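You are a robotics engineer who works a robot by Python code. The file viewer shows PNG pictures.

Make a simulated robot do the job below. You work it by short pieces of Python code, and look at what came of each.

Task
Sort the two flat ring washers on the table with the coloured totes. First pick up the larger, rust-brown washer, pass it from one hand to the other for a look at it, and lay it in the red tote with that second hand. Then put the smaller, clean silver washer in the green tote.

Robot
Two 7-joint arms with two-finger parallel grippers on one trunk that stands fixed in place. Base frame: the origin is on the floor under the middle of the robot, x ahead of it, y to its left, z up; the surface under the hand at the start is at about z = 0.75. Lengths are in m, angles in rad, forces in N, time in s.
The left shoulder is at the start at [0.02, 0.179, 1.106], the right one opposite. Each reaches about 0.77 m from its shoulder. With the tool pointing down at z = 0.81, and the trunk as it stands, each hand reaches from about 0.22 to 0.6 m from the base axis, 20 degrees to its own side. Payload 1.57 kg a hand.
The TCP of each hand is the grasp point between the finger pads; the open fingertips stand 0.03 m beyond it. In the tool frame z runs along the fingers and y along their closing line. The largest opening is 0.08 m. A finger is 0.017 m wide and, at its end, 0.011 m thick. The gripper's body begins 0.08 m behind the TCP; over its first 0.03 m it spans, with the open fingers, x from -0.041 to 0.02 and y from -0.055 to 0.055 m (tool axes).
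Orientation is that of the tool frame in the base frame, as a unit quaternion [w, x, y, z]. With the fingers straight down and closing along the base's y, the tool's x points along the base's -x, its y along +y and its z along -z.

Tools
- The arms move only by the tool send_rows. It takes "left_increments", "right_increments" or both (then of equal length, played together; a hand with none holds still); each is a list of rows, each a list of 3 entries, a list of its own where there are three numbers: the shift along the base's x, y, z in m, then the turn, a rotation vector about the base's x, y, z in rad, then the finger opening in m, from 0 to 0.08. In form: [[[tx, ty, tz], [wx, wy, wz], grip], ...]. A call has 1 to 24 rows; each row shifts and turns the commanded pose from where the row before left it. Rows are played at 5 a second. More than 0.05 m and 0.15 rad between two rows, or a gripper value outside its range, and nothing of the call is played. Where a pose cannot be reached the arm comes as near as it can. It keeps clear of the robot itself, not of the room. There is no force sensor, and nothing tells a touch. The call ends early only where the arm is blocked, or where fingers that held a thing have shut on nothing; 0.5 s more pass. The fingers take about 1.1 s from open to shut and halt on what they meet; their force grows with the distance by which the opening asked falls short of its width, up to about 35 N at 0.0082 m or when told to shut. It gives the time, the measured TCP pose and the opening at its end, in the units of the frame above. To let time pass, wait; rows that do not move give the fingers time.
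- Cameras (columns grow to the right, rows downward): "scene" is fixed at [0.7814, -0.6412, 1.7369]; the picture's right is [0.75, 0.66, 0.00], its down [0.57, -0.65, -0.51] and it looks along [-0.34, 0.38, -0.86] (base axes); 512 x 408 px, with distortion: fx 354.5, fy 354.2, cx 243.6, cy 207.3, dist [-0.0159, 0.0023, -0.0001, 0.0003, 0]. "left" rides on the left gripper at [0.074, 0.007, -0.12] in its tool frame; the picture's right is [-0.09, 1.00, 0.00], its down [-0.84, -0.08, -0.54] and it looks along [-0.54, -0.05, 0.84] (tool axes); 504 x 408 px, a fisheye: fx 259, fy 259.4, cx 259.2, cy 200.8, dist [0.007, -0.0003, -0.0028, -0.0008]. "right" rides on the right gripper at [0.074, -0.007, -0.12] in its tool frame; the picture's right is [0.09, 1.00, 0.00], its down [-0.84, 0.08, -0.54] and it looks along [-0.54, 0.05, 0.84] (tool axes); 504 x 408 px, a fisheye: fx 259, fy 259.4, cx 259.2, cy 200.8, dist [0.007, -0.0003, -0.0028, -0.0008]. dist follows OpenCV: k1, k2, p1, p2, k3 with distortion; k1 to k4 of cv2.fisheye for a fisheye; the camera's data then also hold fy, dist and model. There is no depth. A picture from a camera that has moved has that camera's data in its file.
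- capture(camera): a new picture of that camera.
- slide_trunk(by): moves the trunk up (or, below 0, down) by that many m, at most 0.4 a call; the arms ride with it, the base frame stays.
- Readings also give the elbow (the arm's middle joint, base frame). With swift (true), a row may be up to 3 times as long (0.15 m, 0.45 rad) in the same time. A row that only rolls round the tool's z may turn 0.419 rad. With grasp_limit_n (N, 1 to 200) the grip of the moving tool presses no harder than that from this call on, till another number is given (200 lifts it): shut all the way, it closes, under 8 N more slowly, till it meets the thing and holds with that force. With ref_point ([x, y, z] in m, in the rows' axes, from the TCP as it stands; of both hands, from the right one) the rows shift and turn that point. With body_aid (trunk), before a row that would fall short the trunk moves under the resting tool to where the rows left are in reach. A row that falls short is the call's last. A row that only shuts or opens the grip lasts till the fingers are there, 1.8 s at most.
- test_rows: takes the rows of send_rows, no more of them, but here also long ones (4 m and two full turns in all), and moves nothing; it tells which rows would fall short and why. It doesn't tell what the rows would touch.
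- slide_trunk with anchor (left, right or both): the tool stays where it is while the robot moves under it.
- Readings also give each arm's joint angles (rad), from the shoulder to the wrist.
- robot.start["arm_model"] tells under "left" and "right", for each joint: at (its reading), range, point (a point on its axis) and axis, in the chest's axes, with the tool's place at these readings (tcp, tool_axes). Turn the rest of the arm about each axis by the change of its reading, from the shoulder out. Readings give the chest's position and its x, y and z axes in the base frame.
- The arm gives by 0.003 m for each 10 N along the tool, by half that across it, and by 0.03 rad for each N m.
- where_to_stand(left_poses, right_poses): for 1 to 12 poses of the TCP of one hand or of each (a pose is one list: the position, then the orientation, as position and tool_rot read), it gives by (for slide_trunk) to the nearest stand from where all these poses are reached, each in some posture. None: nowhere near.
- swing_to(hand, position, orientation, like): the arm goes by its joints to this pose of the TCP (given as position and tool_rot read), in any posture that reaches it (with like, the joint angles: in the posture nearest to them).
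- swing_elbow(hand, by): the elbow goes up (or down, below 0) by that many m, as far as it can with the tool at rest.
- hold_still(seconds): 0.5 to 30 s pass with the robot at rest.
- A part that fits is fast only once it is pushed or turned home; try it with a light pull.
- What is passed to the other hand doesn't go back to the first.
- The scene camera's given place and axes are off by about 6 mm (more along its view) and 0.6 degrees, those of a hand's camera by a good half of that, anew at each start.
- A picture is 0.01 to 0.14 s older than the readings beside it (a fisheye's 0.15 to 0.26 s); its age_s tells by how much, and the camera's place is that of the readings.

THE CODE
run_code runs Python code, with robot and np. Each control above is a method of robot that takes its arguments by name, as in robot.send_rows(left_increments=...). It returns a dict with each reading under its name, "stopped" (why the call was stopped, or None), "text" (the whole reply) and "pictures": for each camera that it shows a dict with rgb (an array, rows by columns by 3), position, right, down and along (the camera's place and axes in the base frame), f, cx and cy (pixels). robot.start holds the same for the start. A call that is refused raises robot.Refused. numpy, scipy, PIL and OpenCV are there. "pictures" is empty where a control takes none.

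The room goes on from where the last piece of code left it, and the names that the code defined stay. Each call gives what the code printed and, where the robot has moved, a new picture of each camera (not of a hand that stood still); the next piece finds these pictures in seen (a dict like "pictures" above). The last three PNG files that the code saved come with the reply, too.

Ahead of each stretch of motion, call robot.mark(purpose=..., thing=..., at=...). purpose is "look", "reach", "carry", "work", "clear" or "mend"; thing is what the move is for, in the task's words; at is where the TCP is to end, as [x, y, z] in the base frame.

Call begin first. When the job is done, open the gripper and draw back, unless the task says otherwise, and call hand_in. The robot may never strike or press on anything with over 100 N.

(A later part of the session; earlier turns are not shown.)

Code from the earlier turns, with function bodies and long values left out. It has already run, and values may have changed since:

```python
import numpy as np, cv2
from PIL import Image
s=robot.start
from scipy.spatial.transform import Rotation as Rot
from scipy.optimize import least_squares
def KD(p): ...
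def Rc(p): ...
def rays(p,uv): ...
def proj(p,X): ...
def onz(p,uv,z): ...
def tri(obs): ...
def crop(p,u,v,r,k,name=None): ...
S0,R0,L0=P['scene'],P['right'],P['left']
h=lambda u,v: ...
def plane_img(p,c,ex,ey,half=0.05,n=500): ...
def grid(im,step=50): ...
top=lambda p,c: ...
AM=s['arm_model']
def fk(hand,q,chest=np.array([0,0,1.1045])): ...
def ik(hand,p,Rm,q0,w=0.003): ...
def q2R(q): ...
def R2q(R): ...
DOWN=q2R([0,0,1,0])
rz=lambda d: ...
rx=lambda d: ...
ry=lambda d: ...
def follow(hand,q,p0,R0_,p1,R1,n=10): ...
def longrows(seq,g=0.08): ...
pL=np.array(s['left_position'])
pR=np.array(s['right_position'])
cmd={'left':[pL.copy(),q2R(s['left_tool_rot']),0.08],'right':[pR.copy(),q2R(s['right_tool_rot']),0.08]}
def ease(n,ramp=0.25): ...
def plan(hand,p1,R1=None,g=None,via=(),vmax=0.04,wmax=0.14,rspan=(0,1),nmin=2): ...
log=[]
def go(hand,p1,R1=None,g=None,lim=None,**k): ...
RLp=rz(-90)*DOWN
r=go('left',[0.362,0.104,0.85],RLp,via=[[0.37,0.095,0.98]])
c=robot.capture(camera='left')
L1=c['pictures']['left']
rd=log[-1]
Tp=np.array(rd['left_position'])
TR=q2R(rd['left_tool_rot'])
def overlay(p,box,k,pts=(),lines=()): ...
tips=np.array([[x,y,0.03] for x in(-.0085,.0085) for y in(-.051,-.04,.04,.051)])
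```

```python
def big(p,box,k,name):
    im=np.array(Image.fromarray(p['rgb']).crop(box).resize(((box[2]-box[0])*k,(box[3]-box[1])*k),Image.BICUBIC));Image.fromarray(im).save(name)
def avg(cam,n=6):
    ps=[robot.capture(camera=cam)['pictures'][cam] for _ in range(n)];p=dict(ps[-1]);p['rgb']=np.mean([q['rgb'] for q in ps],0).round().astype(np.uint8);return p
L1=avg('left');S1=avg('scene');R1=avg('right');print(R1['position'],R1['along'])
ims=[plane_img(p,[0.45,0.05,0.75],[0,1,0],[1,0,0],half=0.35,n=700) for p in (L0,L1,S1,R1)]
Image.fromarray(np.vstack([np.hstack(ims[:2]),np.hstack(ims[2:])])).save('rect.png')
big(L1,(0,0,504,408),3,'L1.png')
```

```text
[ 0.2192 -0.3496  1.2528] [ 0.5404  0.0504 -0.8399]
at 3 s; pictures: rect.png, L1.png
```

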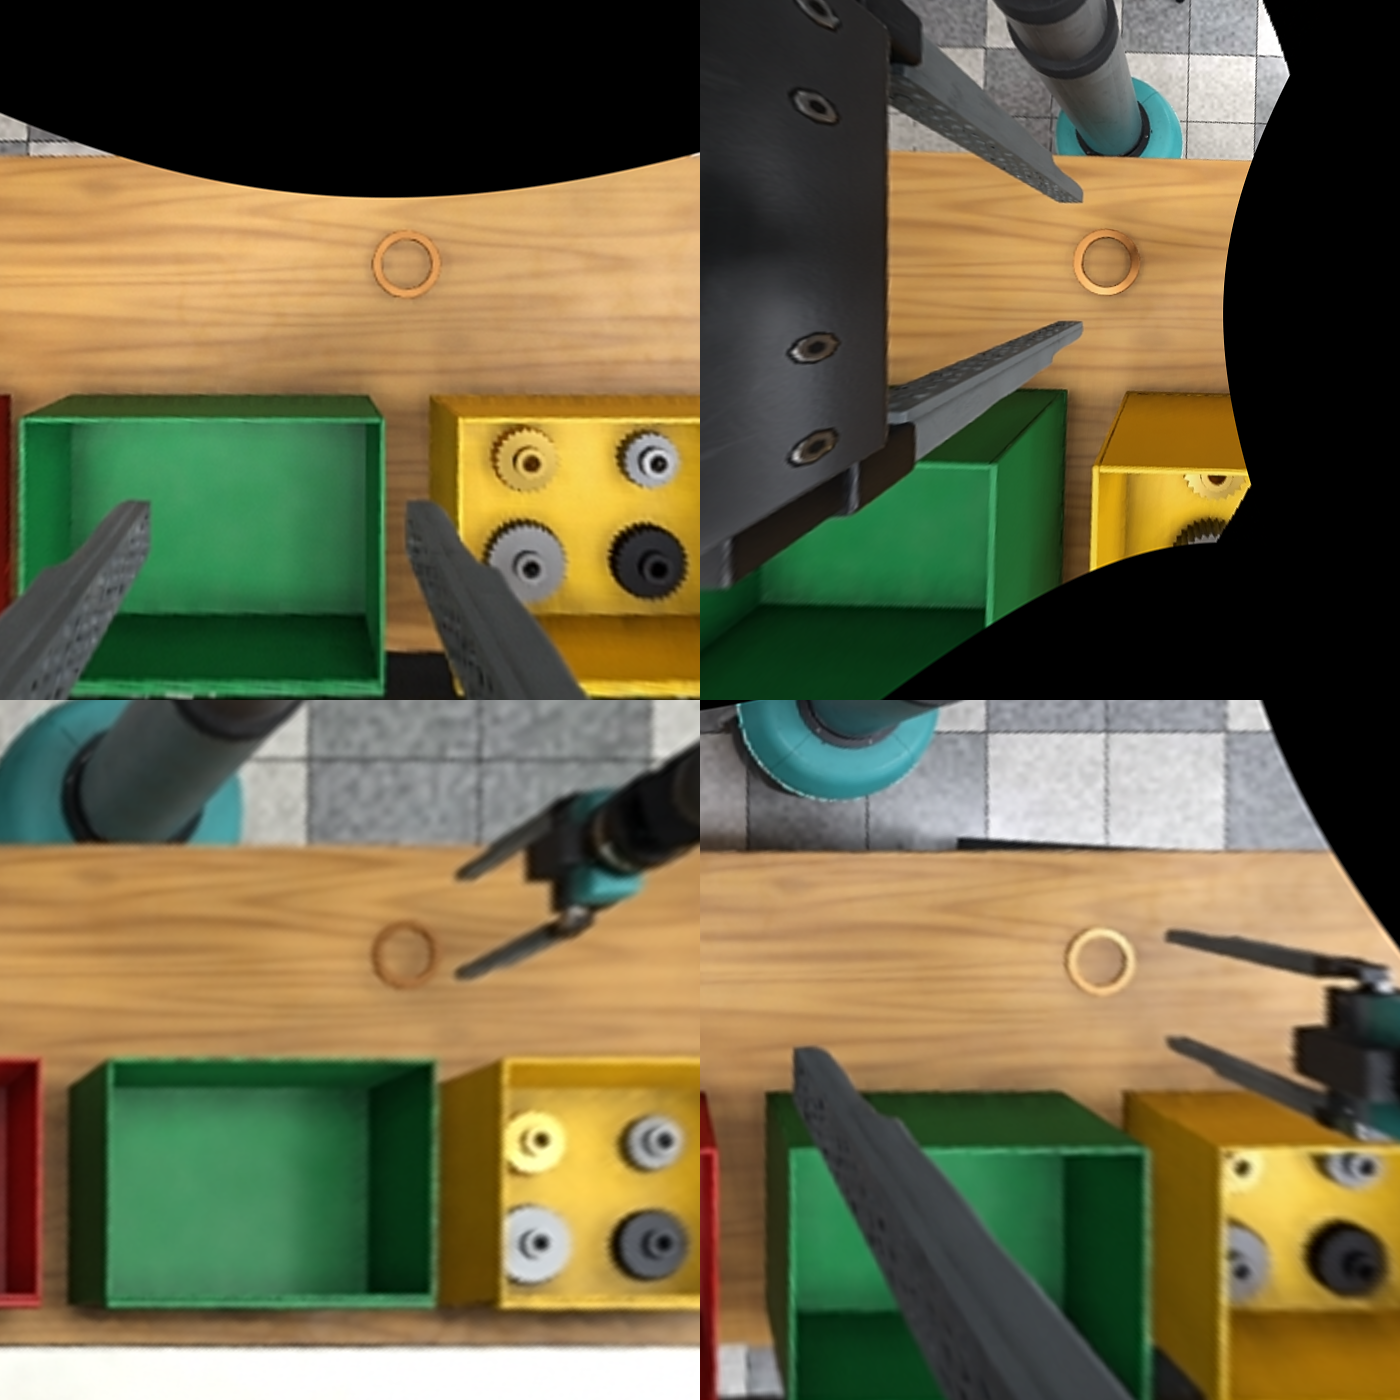

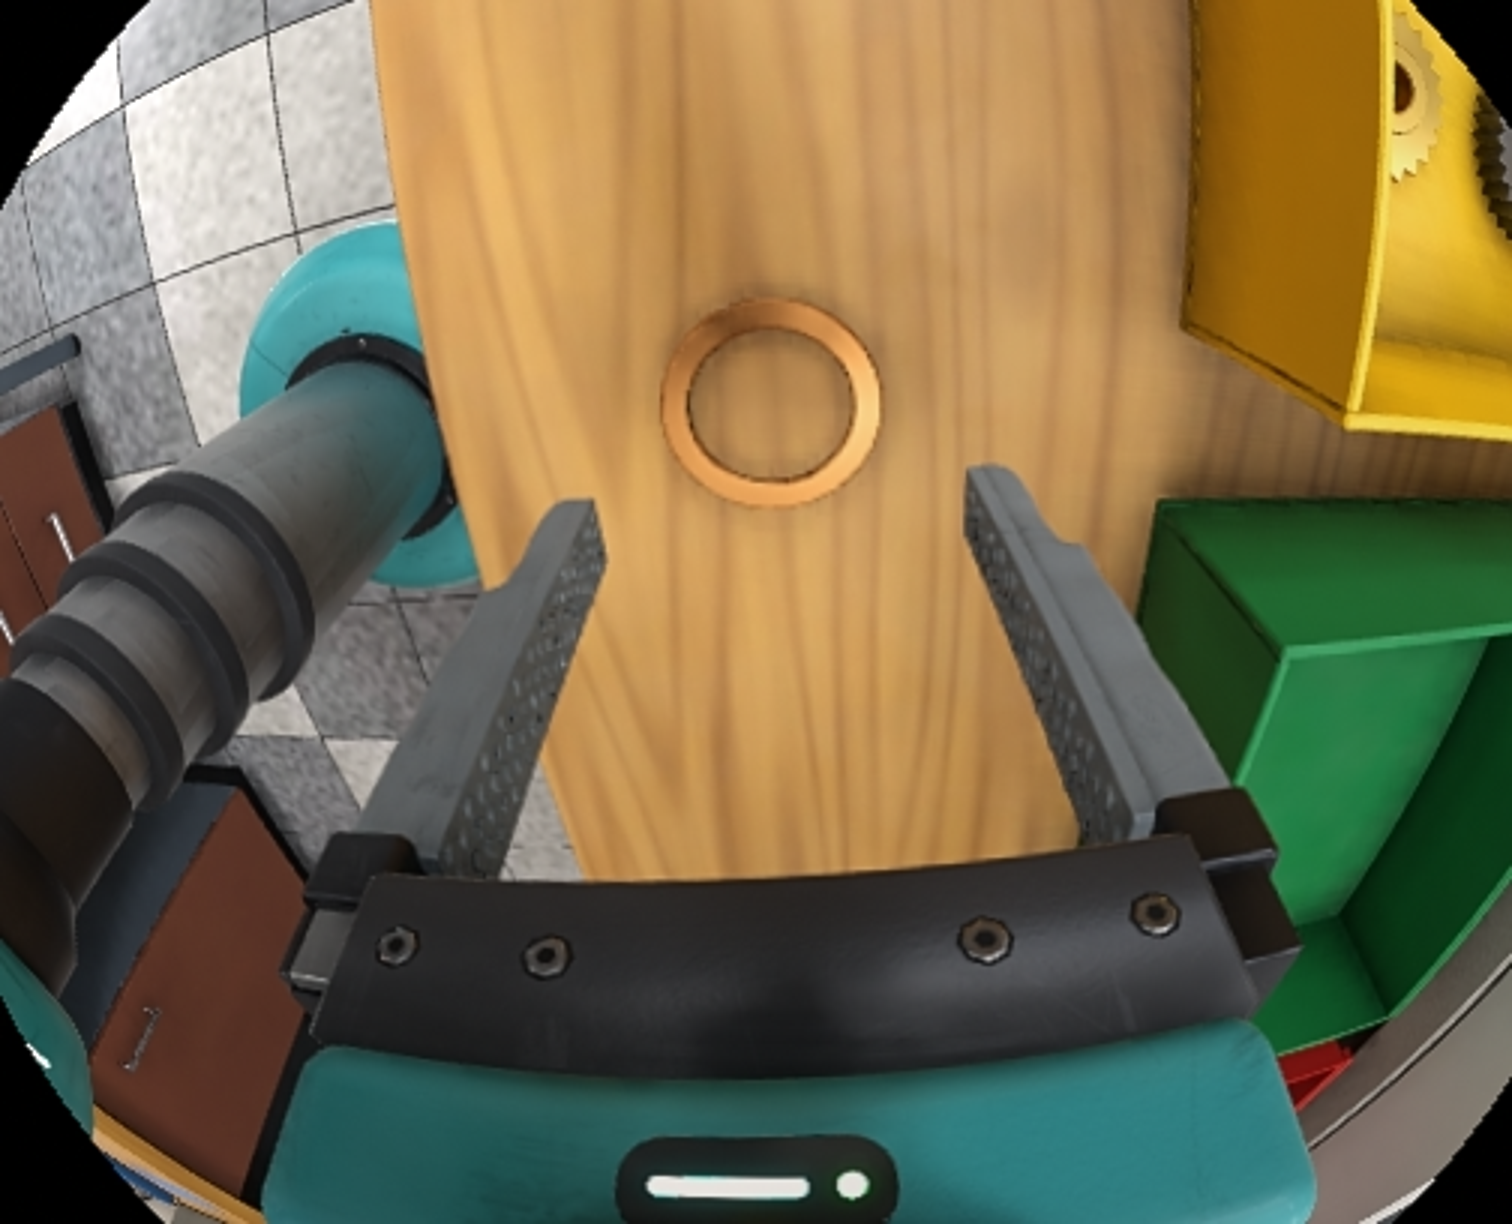

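```python
r=go('left',[0.3605,0.1075,0.802])
L2=avg('left');S2=avg('scene');R2=avg('right');print(L2['position'],L2['along'])
Image.fromarray(grid(plane_img(L2,[0.362,0.104,0.754],[0,1,0],[1,0,0],n=1000),100)).save('rect.png')
big(L2,(150,85,380,240),6,'L2.png')
```

```text
3 rows; stopped: None
clock: 4.1
left_position: [0.361, 0.1092, 0.8023]
left_tool_rot: [-0.002, 0.708, 0.707, 0.001]
left_grip_width: 0.0799
left_joint angles: [1.391, 0.724, -1.682, 1.951, 1.361, -1.414, -0.319]
left_elbow: [0.2532, 0.3505, 1.0587]
right_position: [0.2947, -0.3435, 1.1334]
right_tool_rot: [0.0, 0.0, 1.0, 0.0]
right_grip_width: 0.0798
right_joint angles: [0.017, 2.149, 0.356, 1.777, 2.225, -1.761, 0.374]
right_elbow: [0.0457, -0.4168, 1.2736]
left joints allow a turn about the tool's z of: [2.618, -3.316]
trunk travel left (down, up): [-0.159, 0.411]
chest position: [0.0008, 0.0011, 1.1071]
chest axes: [[1.0, 0.0, -0.0001], [0.0, 1.0, 0.0], [0.0001, 0.0, 1.0]]
[0.3691 0.1816 0.9235] [-0.0523 -0.5377 -0.8415]
at 4 s; pictures: scene, left, rect.png, L2.png
```

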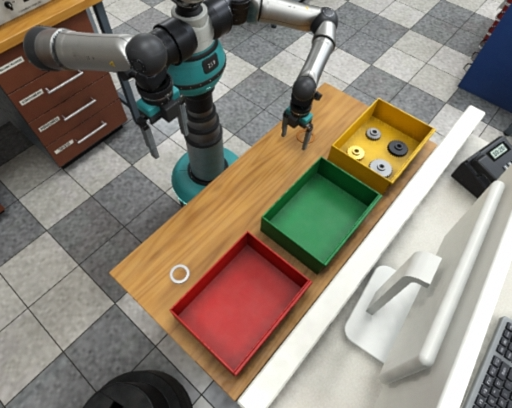

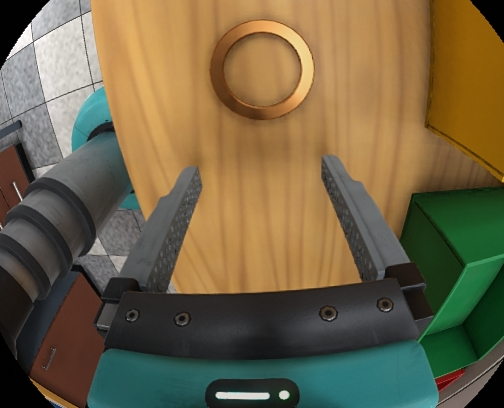

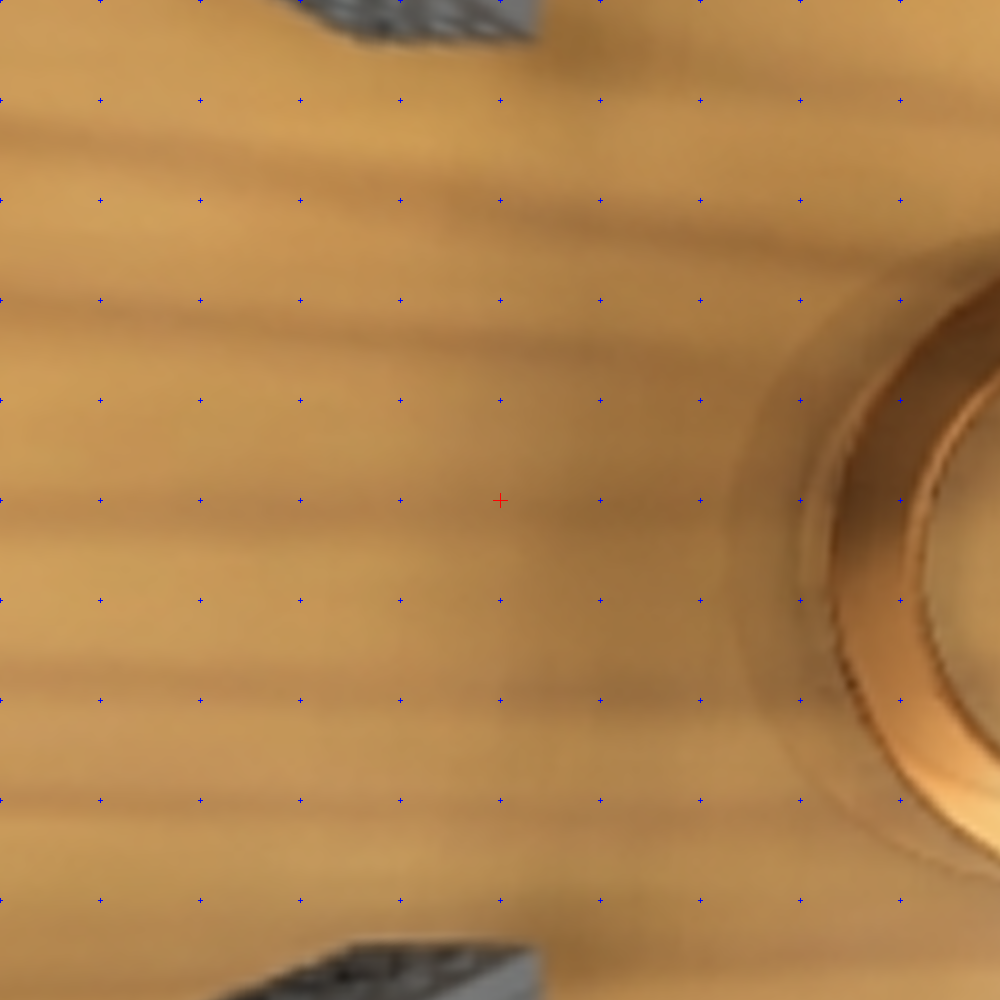

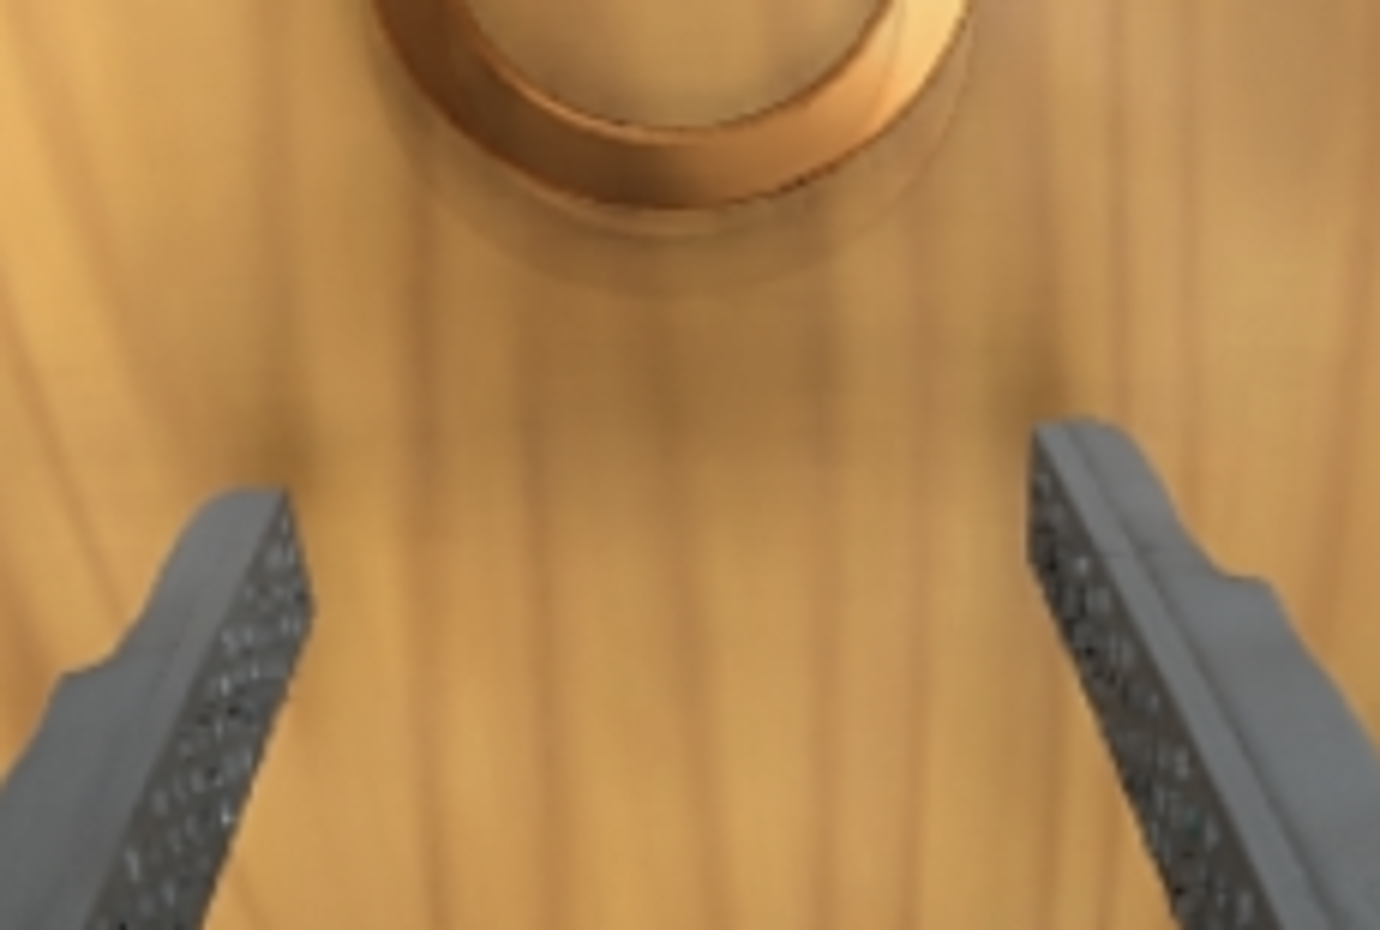

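```python
La=seen['left']
L3=avg('left');S3=avg('scene');R3=avg('right');print(L3['position'],L3['along'])
cc=[0.368,0.168,0.752]
ims=[grid(plane_img(p,cc,[0,1,0],[1,0,0],n=600),60) for p in (La,L3,S3,R3)]
Image.fromarray(np.vstack([np.hstack(ims[:2]),np.hstack(ims[2:])])).save('rect.png')
big(S3,(100,70,450,390),3,'S3.png')
```

```text
[0.3691 0.1816 0.9235] [-0.0523 -0.5377 -0.8415]
at 4 s; pictures: rect.png, S3.png
```

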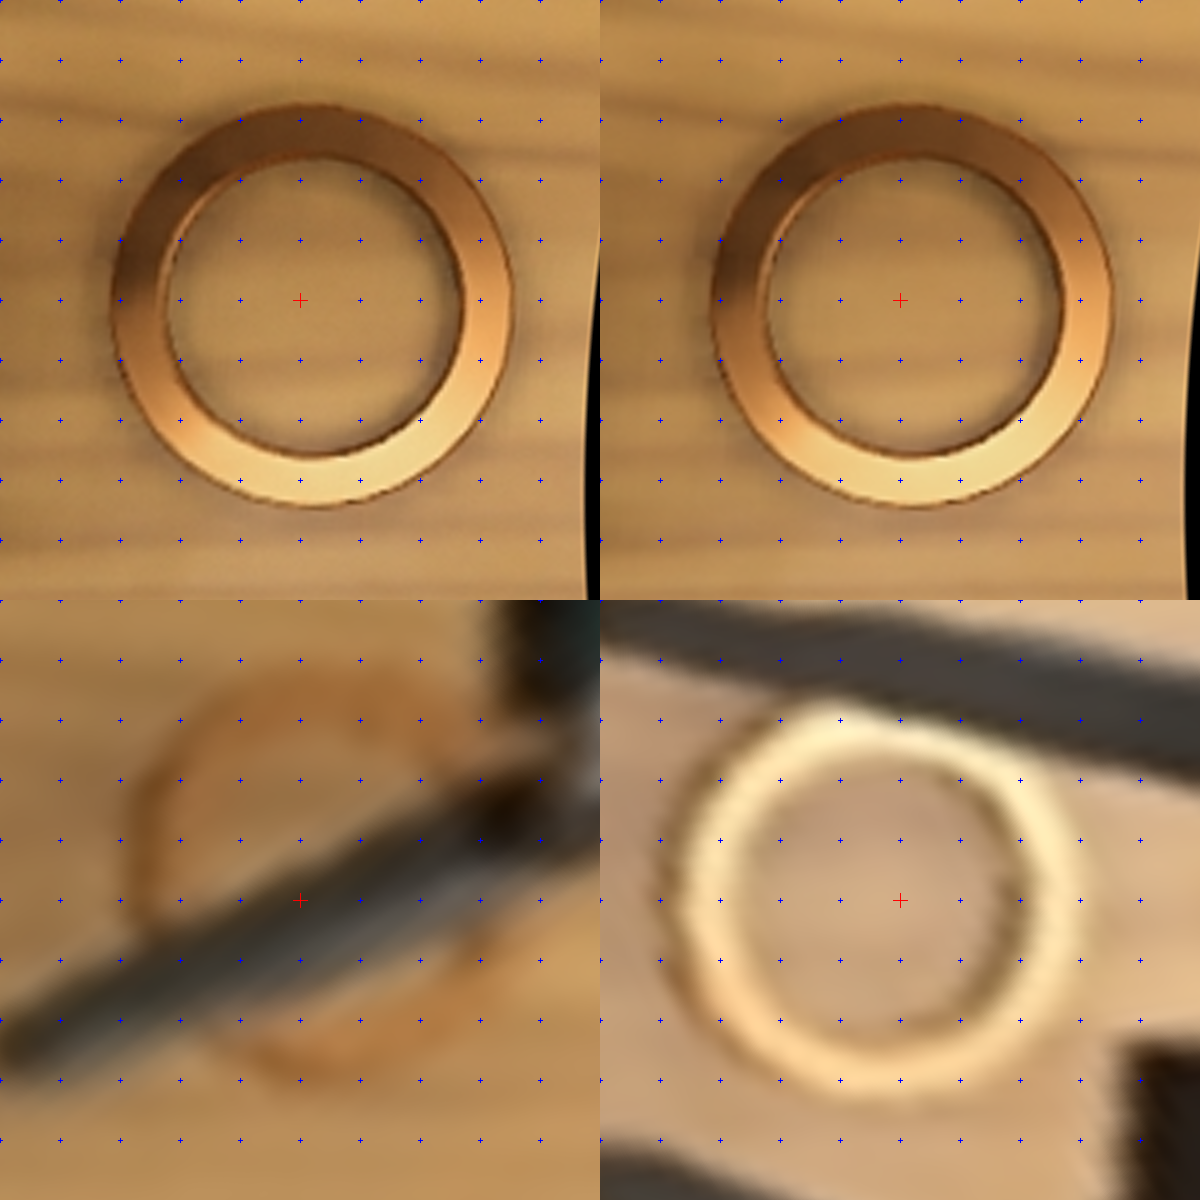

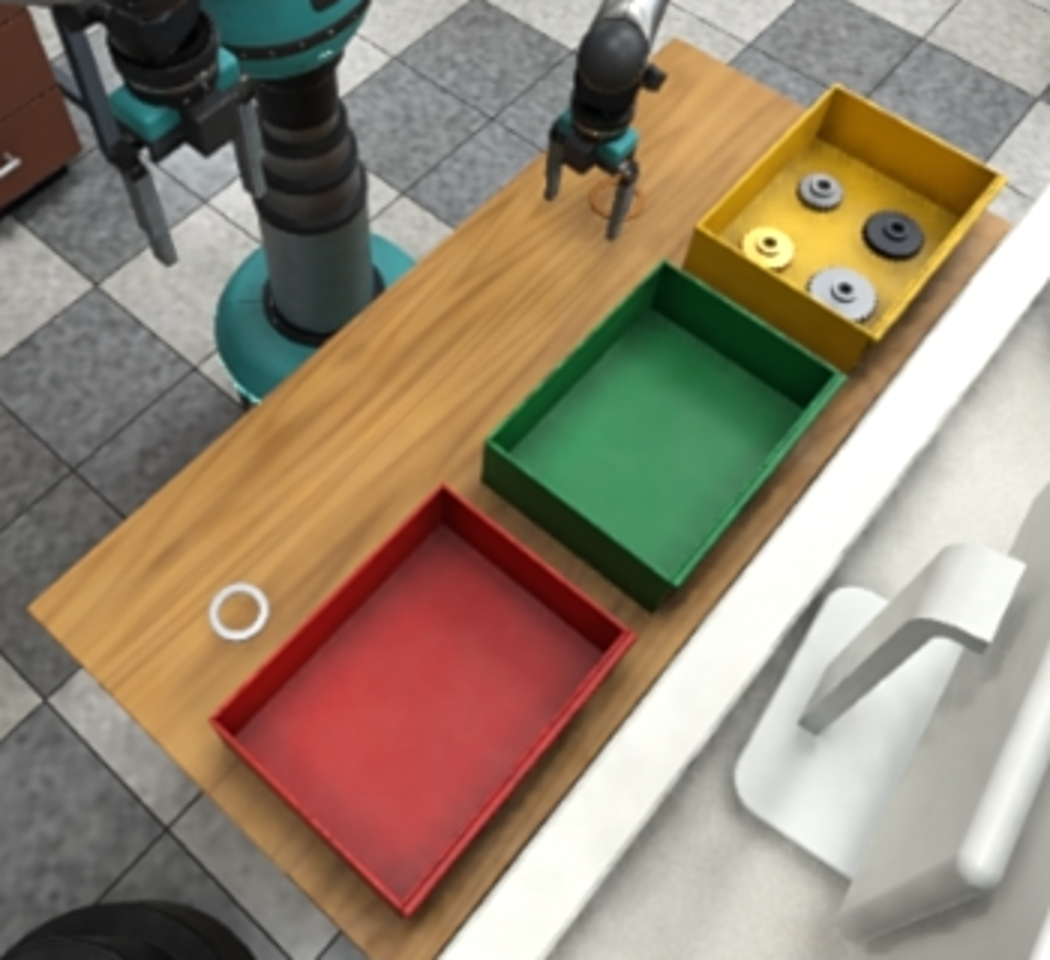

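```python
robot.mark(purpose='reach',thing='rust-brown washer',at=[0.368,0.170,0.781])
r=go('left',[0.3675,0.1695,0.796],via=[[0.3675,0.1695,0.803]])
L4=avg('left');S4=avg('scene');R4=avg('right');print(L4['position'],L4['along'])
ims=[grid(plane_img(p,cc,[0,1,0],[1,0,0],n=600),60) for p in (L3,L4,S4,R4)]
Image.fromarray(np.vstack([np.hstack(ims[:2]),np.hstack(ims[2:])])).save('rect.png')
big(L4,(150,85,380,240),6,'L4.png')
```

```text
4 rows; stopped: None
clock: 5.4
left_position: [0.3684, 0.1703, 0.7958]
left_tool_rot: [-0.002, 0.708, 0.707, 0.0]
left_grip_width: 0.0799
left_joint angles: [1.375, 0.892, -1.681, 1.944, 1.361, -1.379, -0.49]
left_elbow: [0.2192, 0.3876, 1.0628]
right_position: [0.2946, -0.3434, 1.1334]
right_tool_rot: [0.0, 0.0, 1.0, 0.0]
right_grip_width: 0.0798
right_joint angles: [0.017, 2.149, 0.356, 1.777, 2.225, -1.761, 0.374]
right_elbow: [0.0457, -0.4168, 1.2736]
left joints allow a turn about the tool's z of: [2.443, -3.491]
trunk travel left (down, up): [-0.159, 0.411]
chest position: [0.0007, 0.0012, 1.1071]
chest axes: [[1.0, 0.0, 0.0], [0.0, 1.0, -0.0001], [0.0, 0.0001, 1.0]]
[0.3757 0.2429 0.9163] [-0.0535 -0.5385 -0.8409]
at 5 s; pictures: scene, left, rect.png, L4.png
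```

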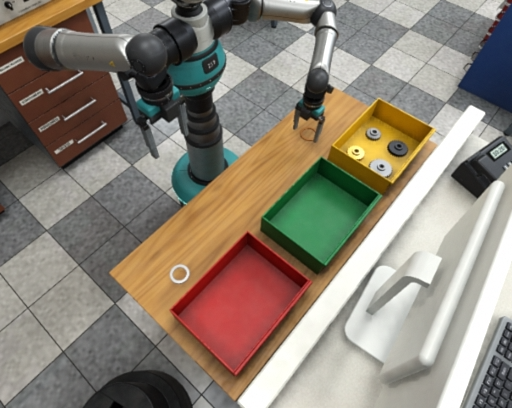

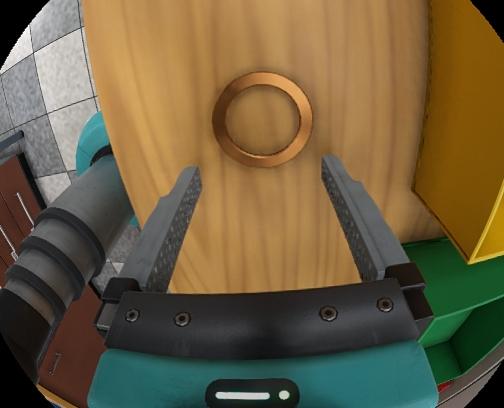

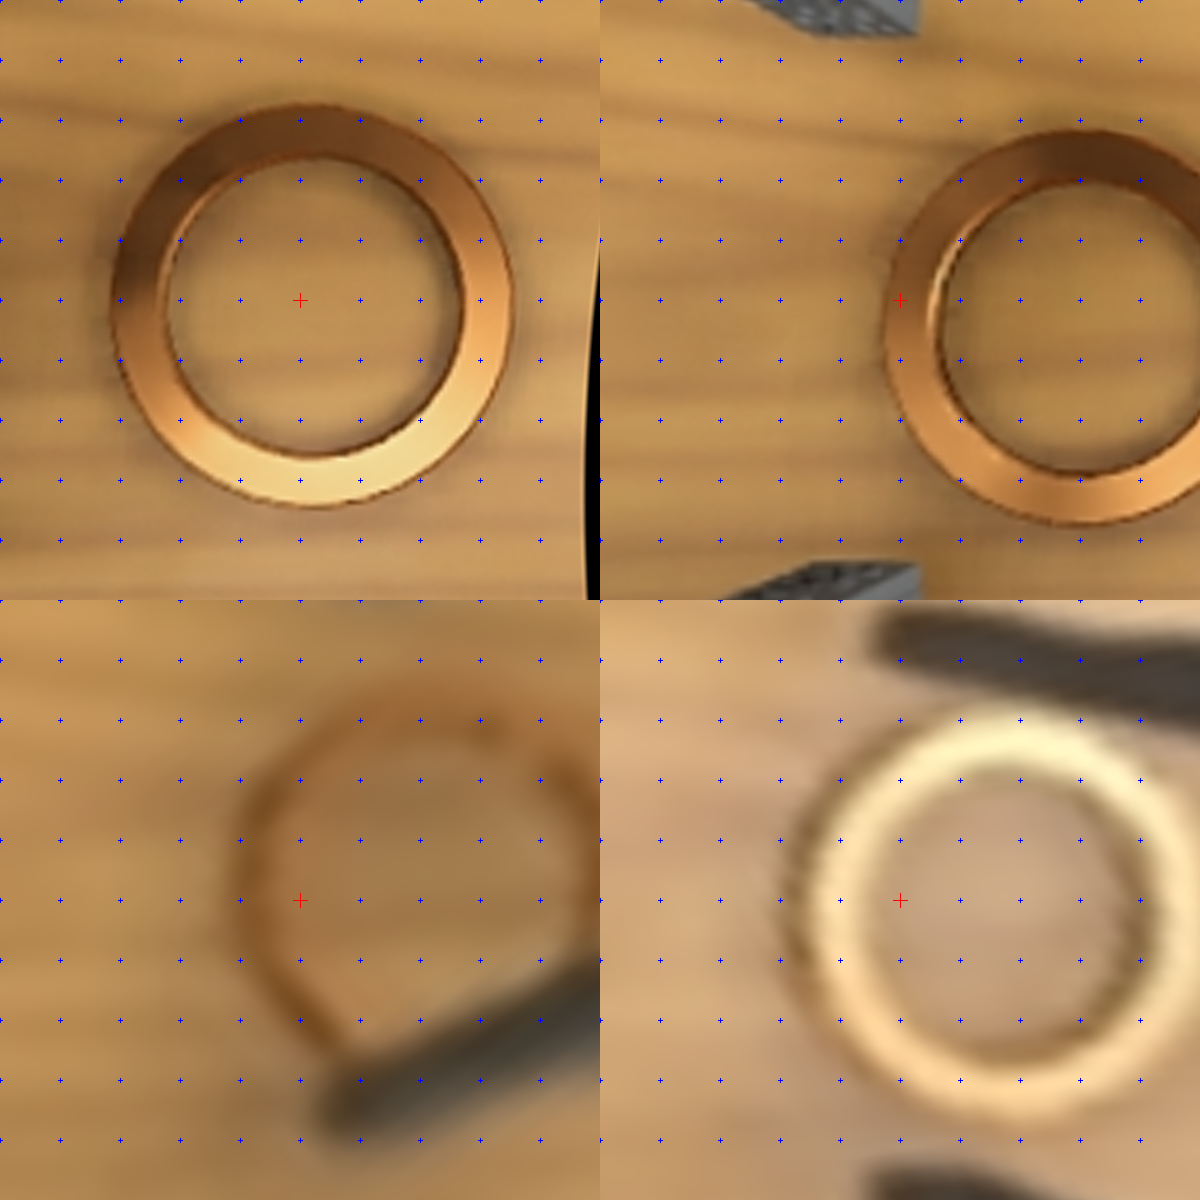

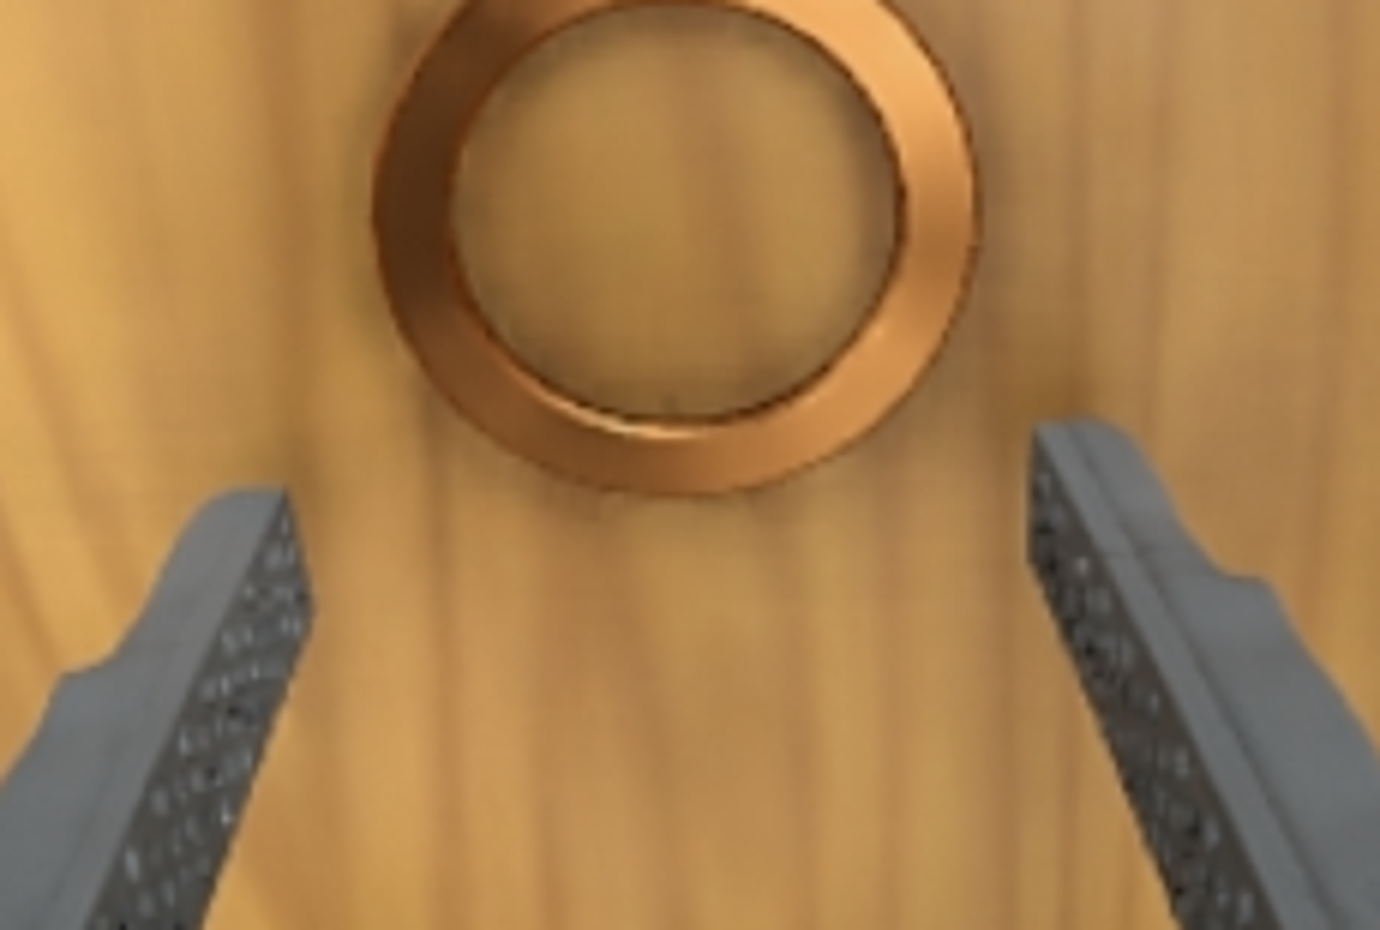

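```python
r=robot.hold_still(seconds=0.6);print(r['clock'],r['left_position'])
L5=avg('left');S5=avg('scene');R5=avg('right');print(L5['position'],L5['along'])
cc=[0.372,0.198,0.752]
ims=[grid(plane_img(p,cc,[0,1,0],[1,0,0],n=600),60) for p in (L4,L5,R4,R5)]
Image.fromarray(np.vstack([np.hstack(ims[:2]),np.hstack(ims[2:])])).save('rect.png')
def bp(im):
    g=np.log(im.astype(np.float32).mean(2)+5);return cv2.GaussianBlur(g,(0,0),1.5)-cv2.GaussianBlur(g,(0,0),6)
def woodmask(im):
    hsv=cv2.cvtColor(im,cv2.COLOR_RGB2HSV);m=((hsv[...,0]>10)&(hsv[...,0]<24)&(hsv[...,1]>70)&(hsv[...,1]<185)&(hsv[...,2]>90)).astype(np.uint8)
    return cv2.erode(m,np.ones((25,25),np.uint8))>0
def zscan(A,B,c,excl,half=0.15,n=400,zs=np.arange(0.738,0.7601,0.001)):
    out=[];g=(np.arange(n)+.5)/n*2*half-half;Y,X=np.meshgrid(g+c[1],g+c[0])
    for z in zs:
        a,b=[plane_img(p,[c[0],c[1],z],[0,1,0],[1,0,0],half,n) for p in (A,B)]
        m=woodmask(a)&woodmask(b)
        for e in excl: m&=np.hypot(X-e[0],Y-e[1])>0.048
        out.append(np.corrcoef(bp(a)[m],bp(b)[m])[0,1])
    i=int(np.argmax(out));return round(zs[i],4),round(out[i],3),m.sum()
ex=[(0.362,0.108),(0.369,0.17),(0.372,0.198)]
print('L3-L5',zscan(L3,L5,[0.37,0.13],ex[1:]))
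print('L1-L5',zscan(L1,L5,[0.37,0.13],ex))
print('L1-L3',zscan(L1,L3,[0.37,0.1],ex[:2]))
print('L0-L5',zscan(L0,L5,[0.37,0.13],ex))
print('L0-L3',zscan(L0,L3,[0.37,0.13],ex))
```

```text
6.0 [0.3684, 0.1701, 0.796]
[0.3757 0.2424 0.9166] [-0.0528 -0.5371 -0.8419]
L3-L5 (np.float64(0.749), np.float64(0.928), np.int64(21573))
L1-L5 (np.float64(0.758), np.float64(0.69), np.int64(15613))
L1-L3 (np.float64(0.76), np.float64(0.63), np.int64(45122))
L0-L5 (np.float64(0.738), np.float64(0.565), np.int64(28083))
L0-L3 (np.float64(0.74), np.float64(0.634), np.int64(34985))
at 6 s; pictures: scene, rect.png
```

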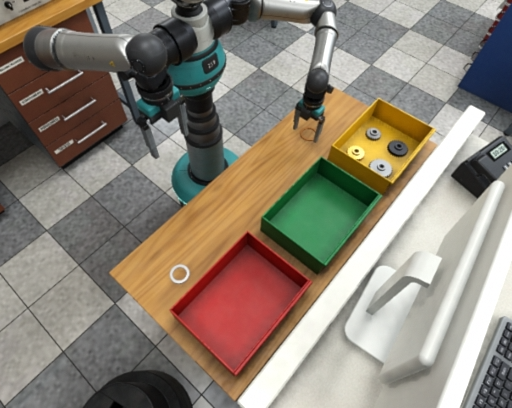

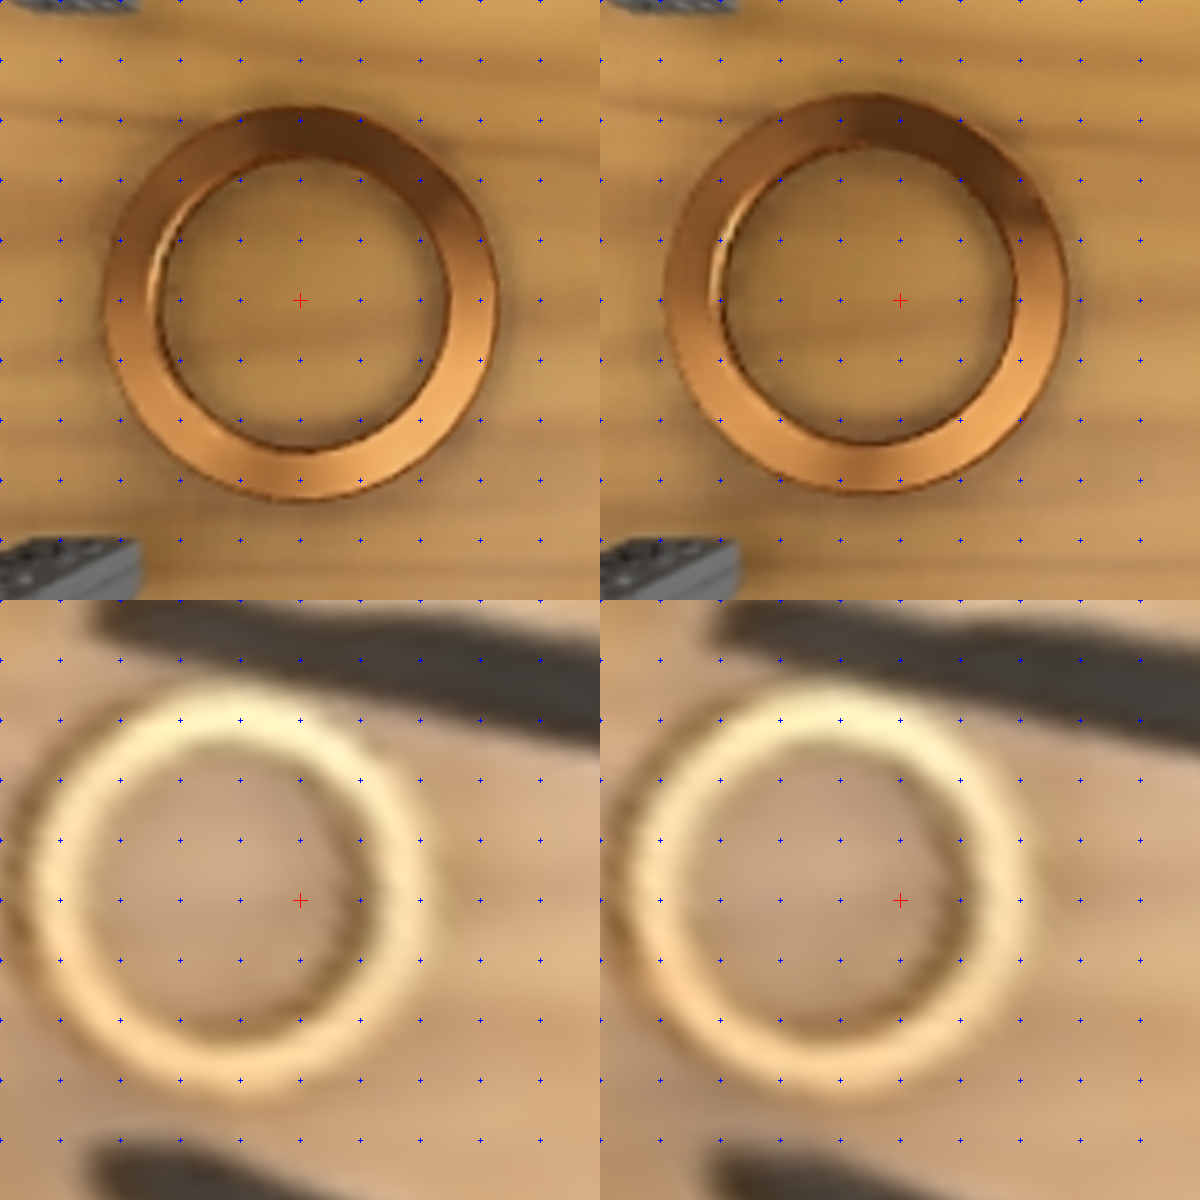

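```python
def go(hand,p1,R1=None,g=None,lim=None,settle=0,**k):
    rows,end,_=plan(hand,p1,R1,g,**k);rows+=[[[0,0,0],[0,0,0],rows[-1][2]]]*settle;kw={hand+'_increments':rows}
    t=robot.test_rows(**kw)['text']
    if 'every row is in reach' not in t: print('NOT SENT',t);raise RuntimeError(t)
    if lim: kw['grasp_limit_n']=lim
    r=robot.send_rows(**kw);cmd[hand]=end;log.append(r);print(len(rows),'rows; stopped:',r['stopped'],'clock',r['clock'])
    print({k:v for k,v in r.items() if k.startswith(hand)});return r
robot.mark(purpose='reach',thing='rust-brown washer',at=[0.371,0.193,0.781])
r=go('left',[0.370,0.1935,0.7805],via=[[0.370,0.1935,0.795]],vmax=0.02,settle=2)
L6=avg('left');S6=avg('scene');R6=avg('right');print(L6['position'],L6['along'])
cc=[0.371,0.193,0.7535]
Image.fromarray(grid(plane_img(L6,cc,[0,1,0],[1,0,0],n=1000),100)).save('rect.png')
big(L6,(150,85,380,240),6,'L6.png')
print('L5-L6',zscan(L5,L6,[0.37,0.18],[(0.371,0.193)]),'L3-L6',zscan(L3,L6,[0.37,0.15],ex[1:]))
```

```text
6 rows; stopped: None clock 7.3
{'left_position': [0.3694, 0.193, 0.7796], 'left_tool_rot': [-0.002, 0.708, 0.707, 0.0], 'left_grip_width': 0.0799, 'left_joint angles': [1.344, 0.942, -1.689, 1.911, 1.34, -1.339, -0.565], 'left_elbow': [0.2083, 0.3971, 1.0596], "left joints allow a turn about the tool's z of": [2.443, -3.665]}
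[0.3778 0.2673 0.9017] [-0.0525 -0.5372 -0.8419]
L5-L6 (np.float64(0.747), np.float64(0.938), np.int64(31188)) L3-L6 (np.float64(0.749), np.float64(0.87), np.int64(10305))
at 7 s; pictures: scene, left, rect.png, L6.png
```

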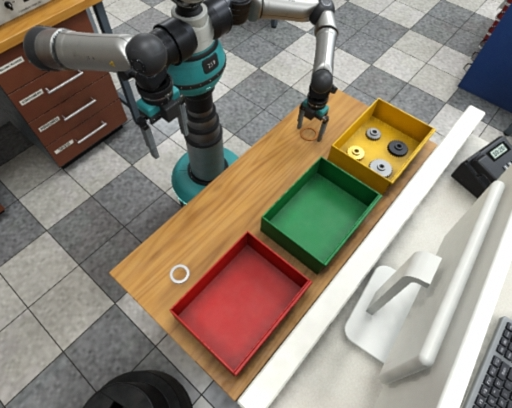

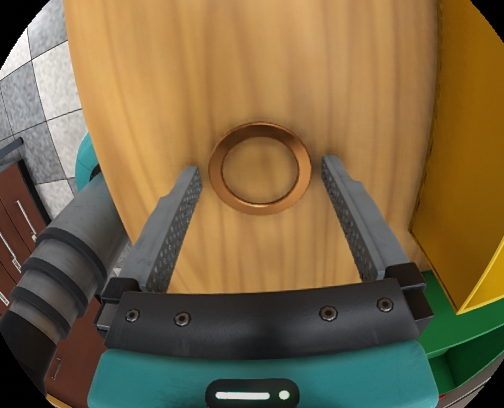

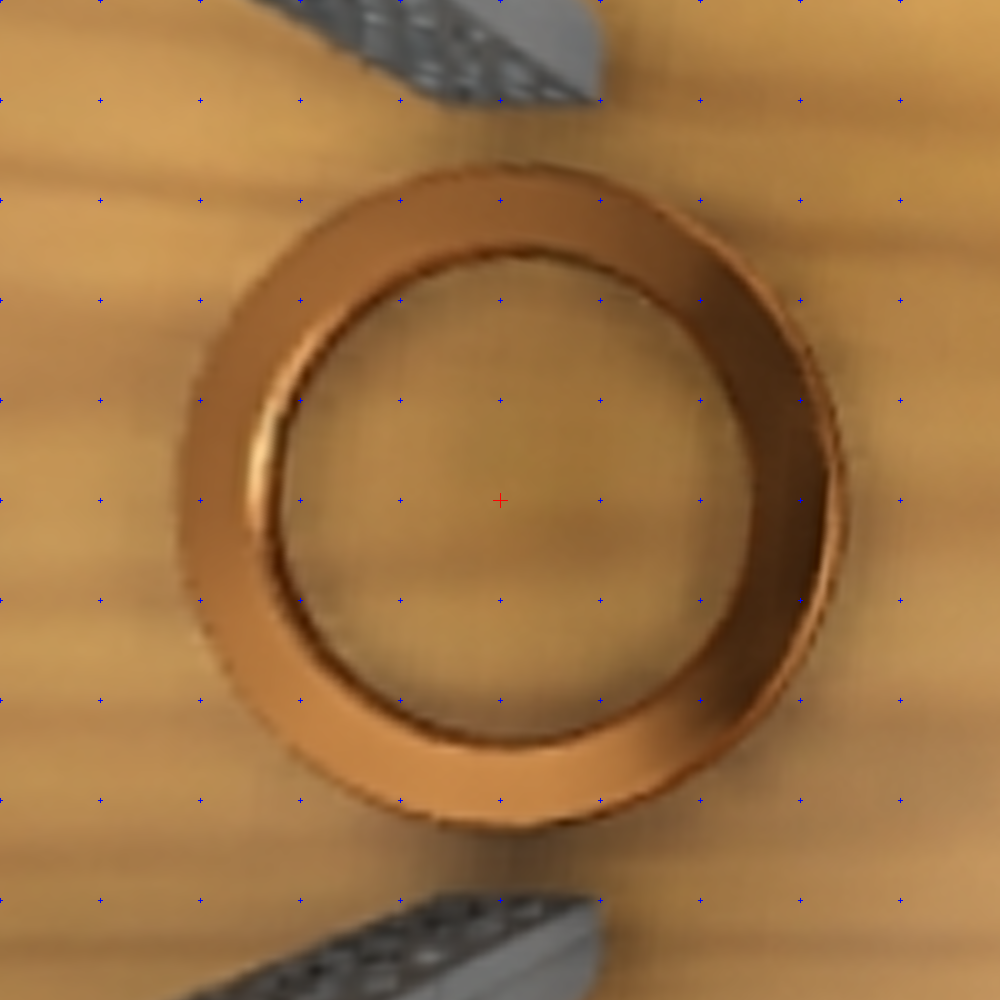

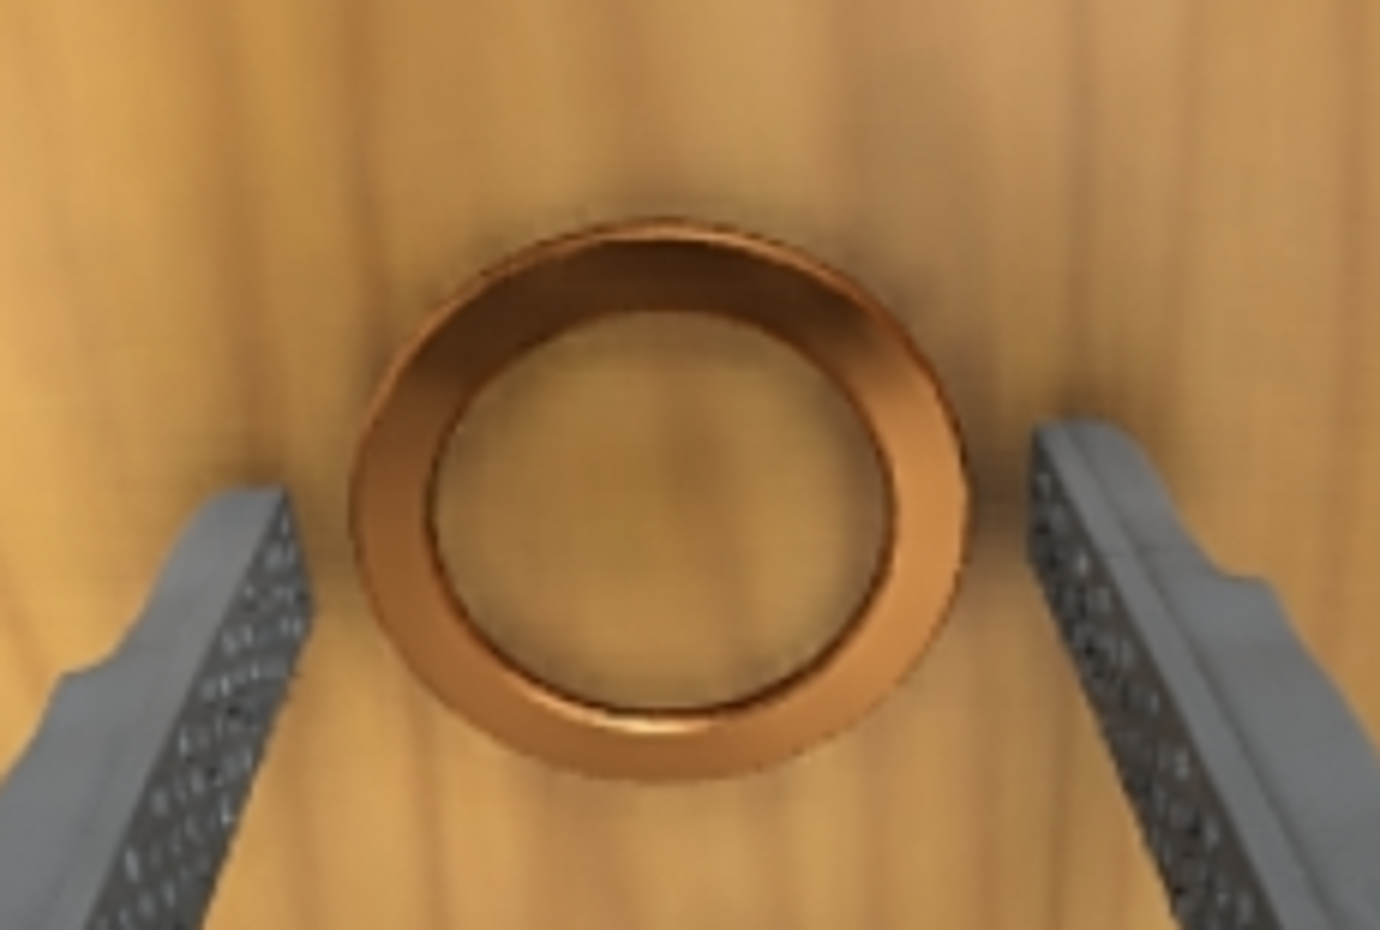

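```python
def grip(hand,g,lim=None,dz=0,settle=1):
    rows=([[[0,0,dz],[0,0,0],cmd[hand][2]],[[0,0,0],[0,0,0],cmd[hand][2]]] if dz else [])+[[[0,0,0],[0,0,0],g]]*(1+settle)
    kw={hand+'_increments':rows}
    if lim: kw['grasp_limit_n']=lim
    r=robot.send_rows(**kw);cmd[hand][0]=cmd[hand][0]+[0,0,dz];cmd[hand][2]=g;log.append(r);print('stopped',r['stopped'],'clock',r['clock'],{k:v for k,v in r.items() if k.startswith(hand)});return r
r=grip('left',0.0,lim=15,dz=-0.0015)
L7=avg('left');print(L7['position'],L7['along'])
Image.fromarray(grid(plane_img(L7,cc,[0,1,0],[1,0,0],n=1000),100)).save('rect.png')
```

```text
stopped None clock 9.4 {'left_position': [0.3695, 0.193, 0.7794], 'left_tool_rot': [0.0, 0.707, 0.707, 0.001], 'left_grip_width': 0.0654, 'left_joint angles': [1.342, 0.944, -1.689, 1.915, 1.337, -1.335, -0.564], 'left_elbow': [0.2075, 0.3995, 1.0612], "left joints allow a turn about the tool's z of": [2.443, -3.665]}
[0.3769 0.2668 0.9011] [-0.0498 -0.5377 -0.8417]
at 9 s; pictures: scene, left, rect.png
```

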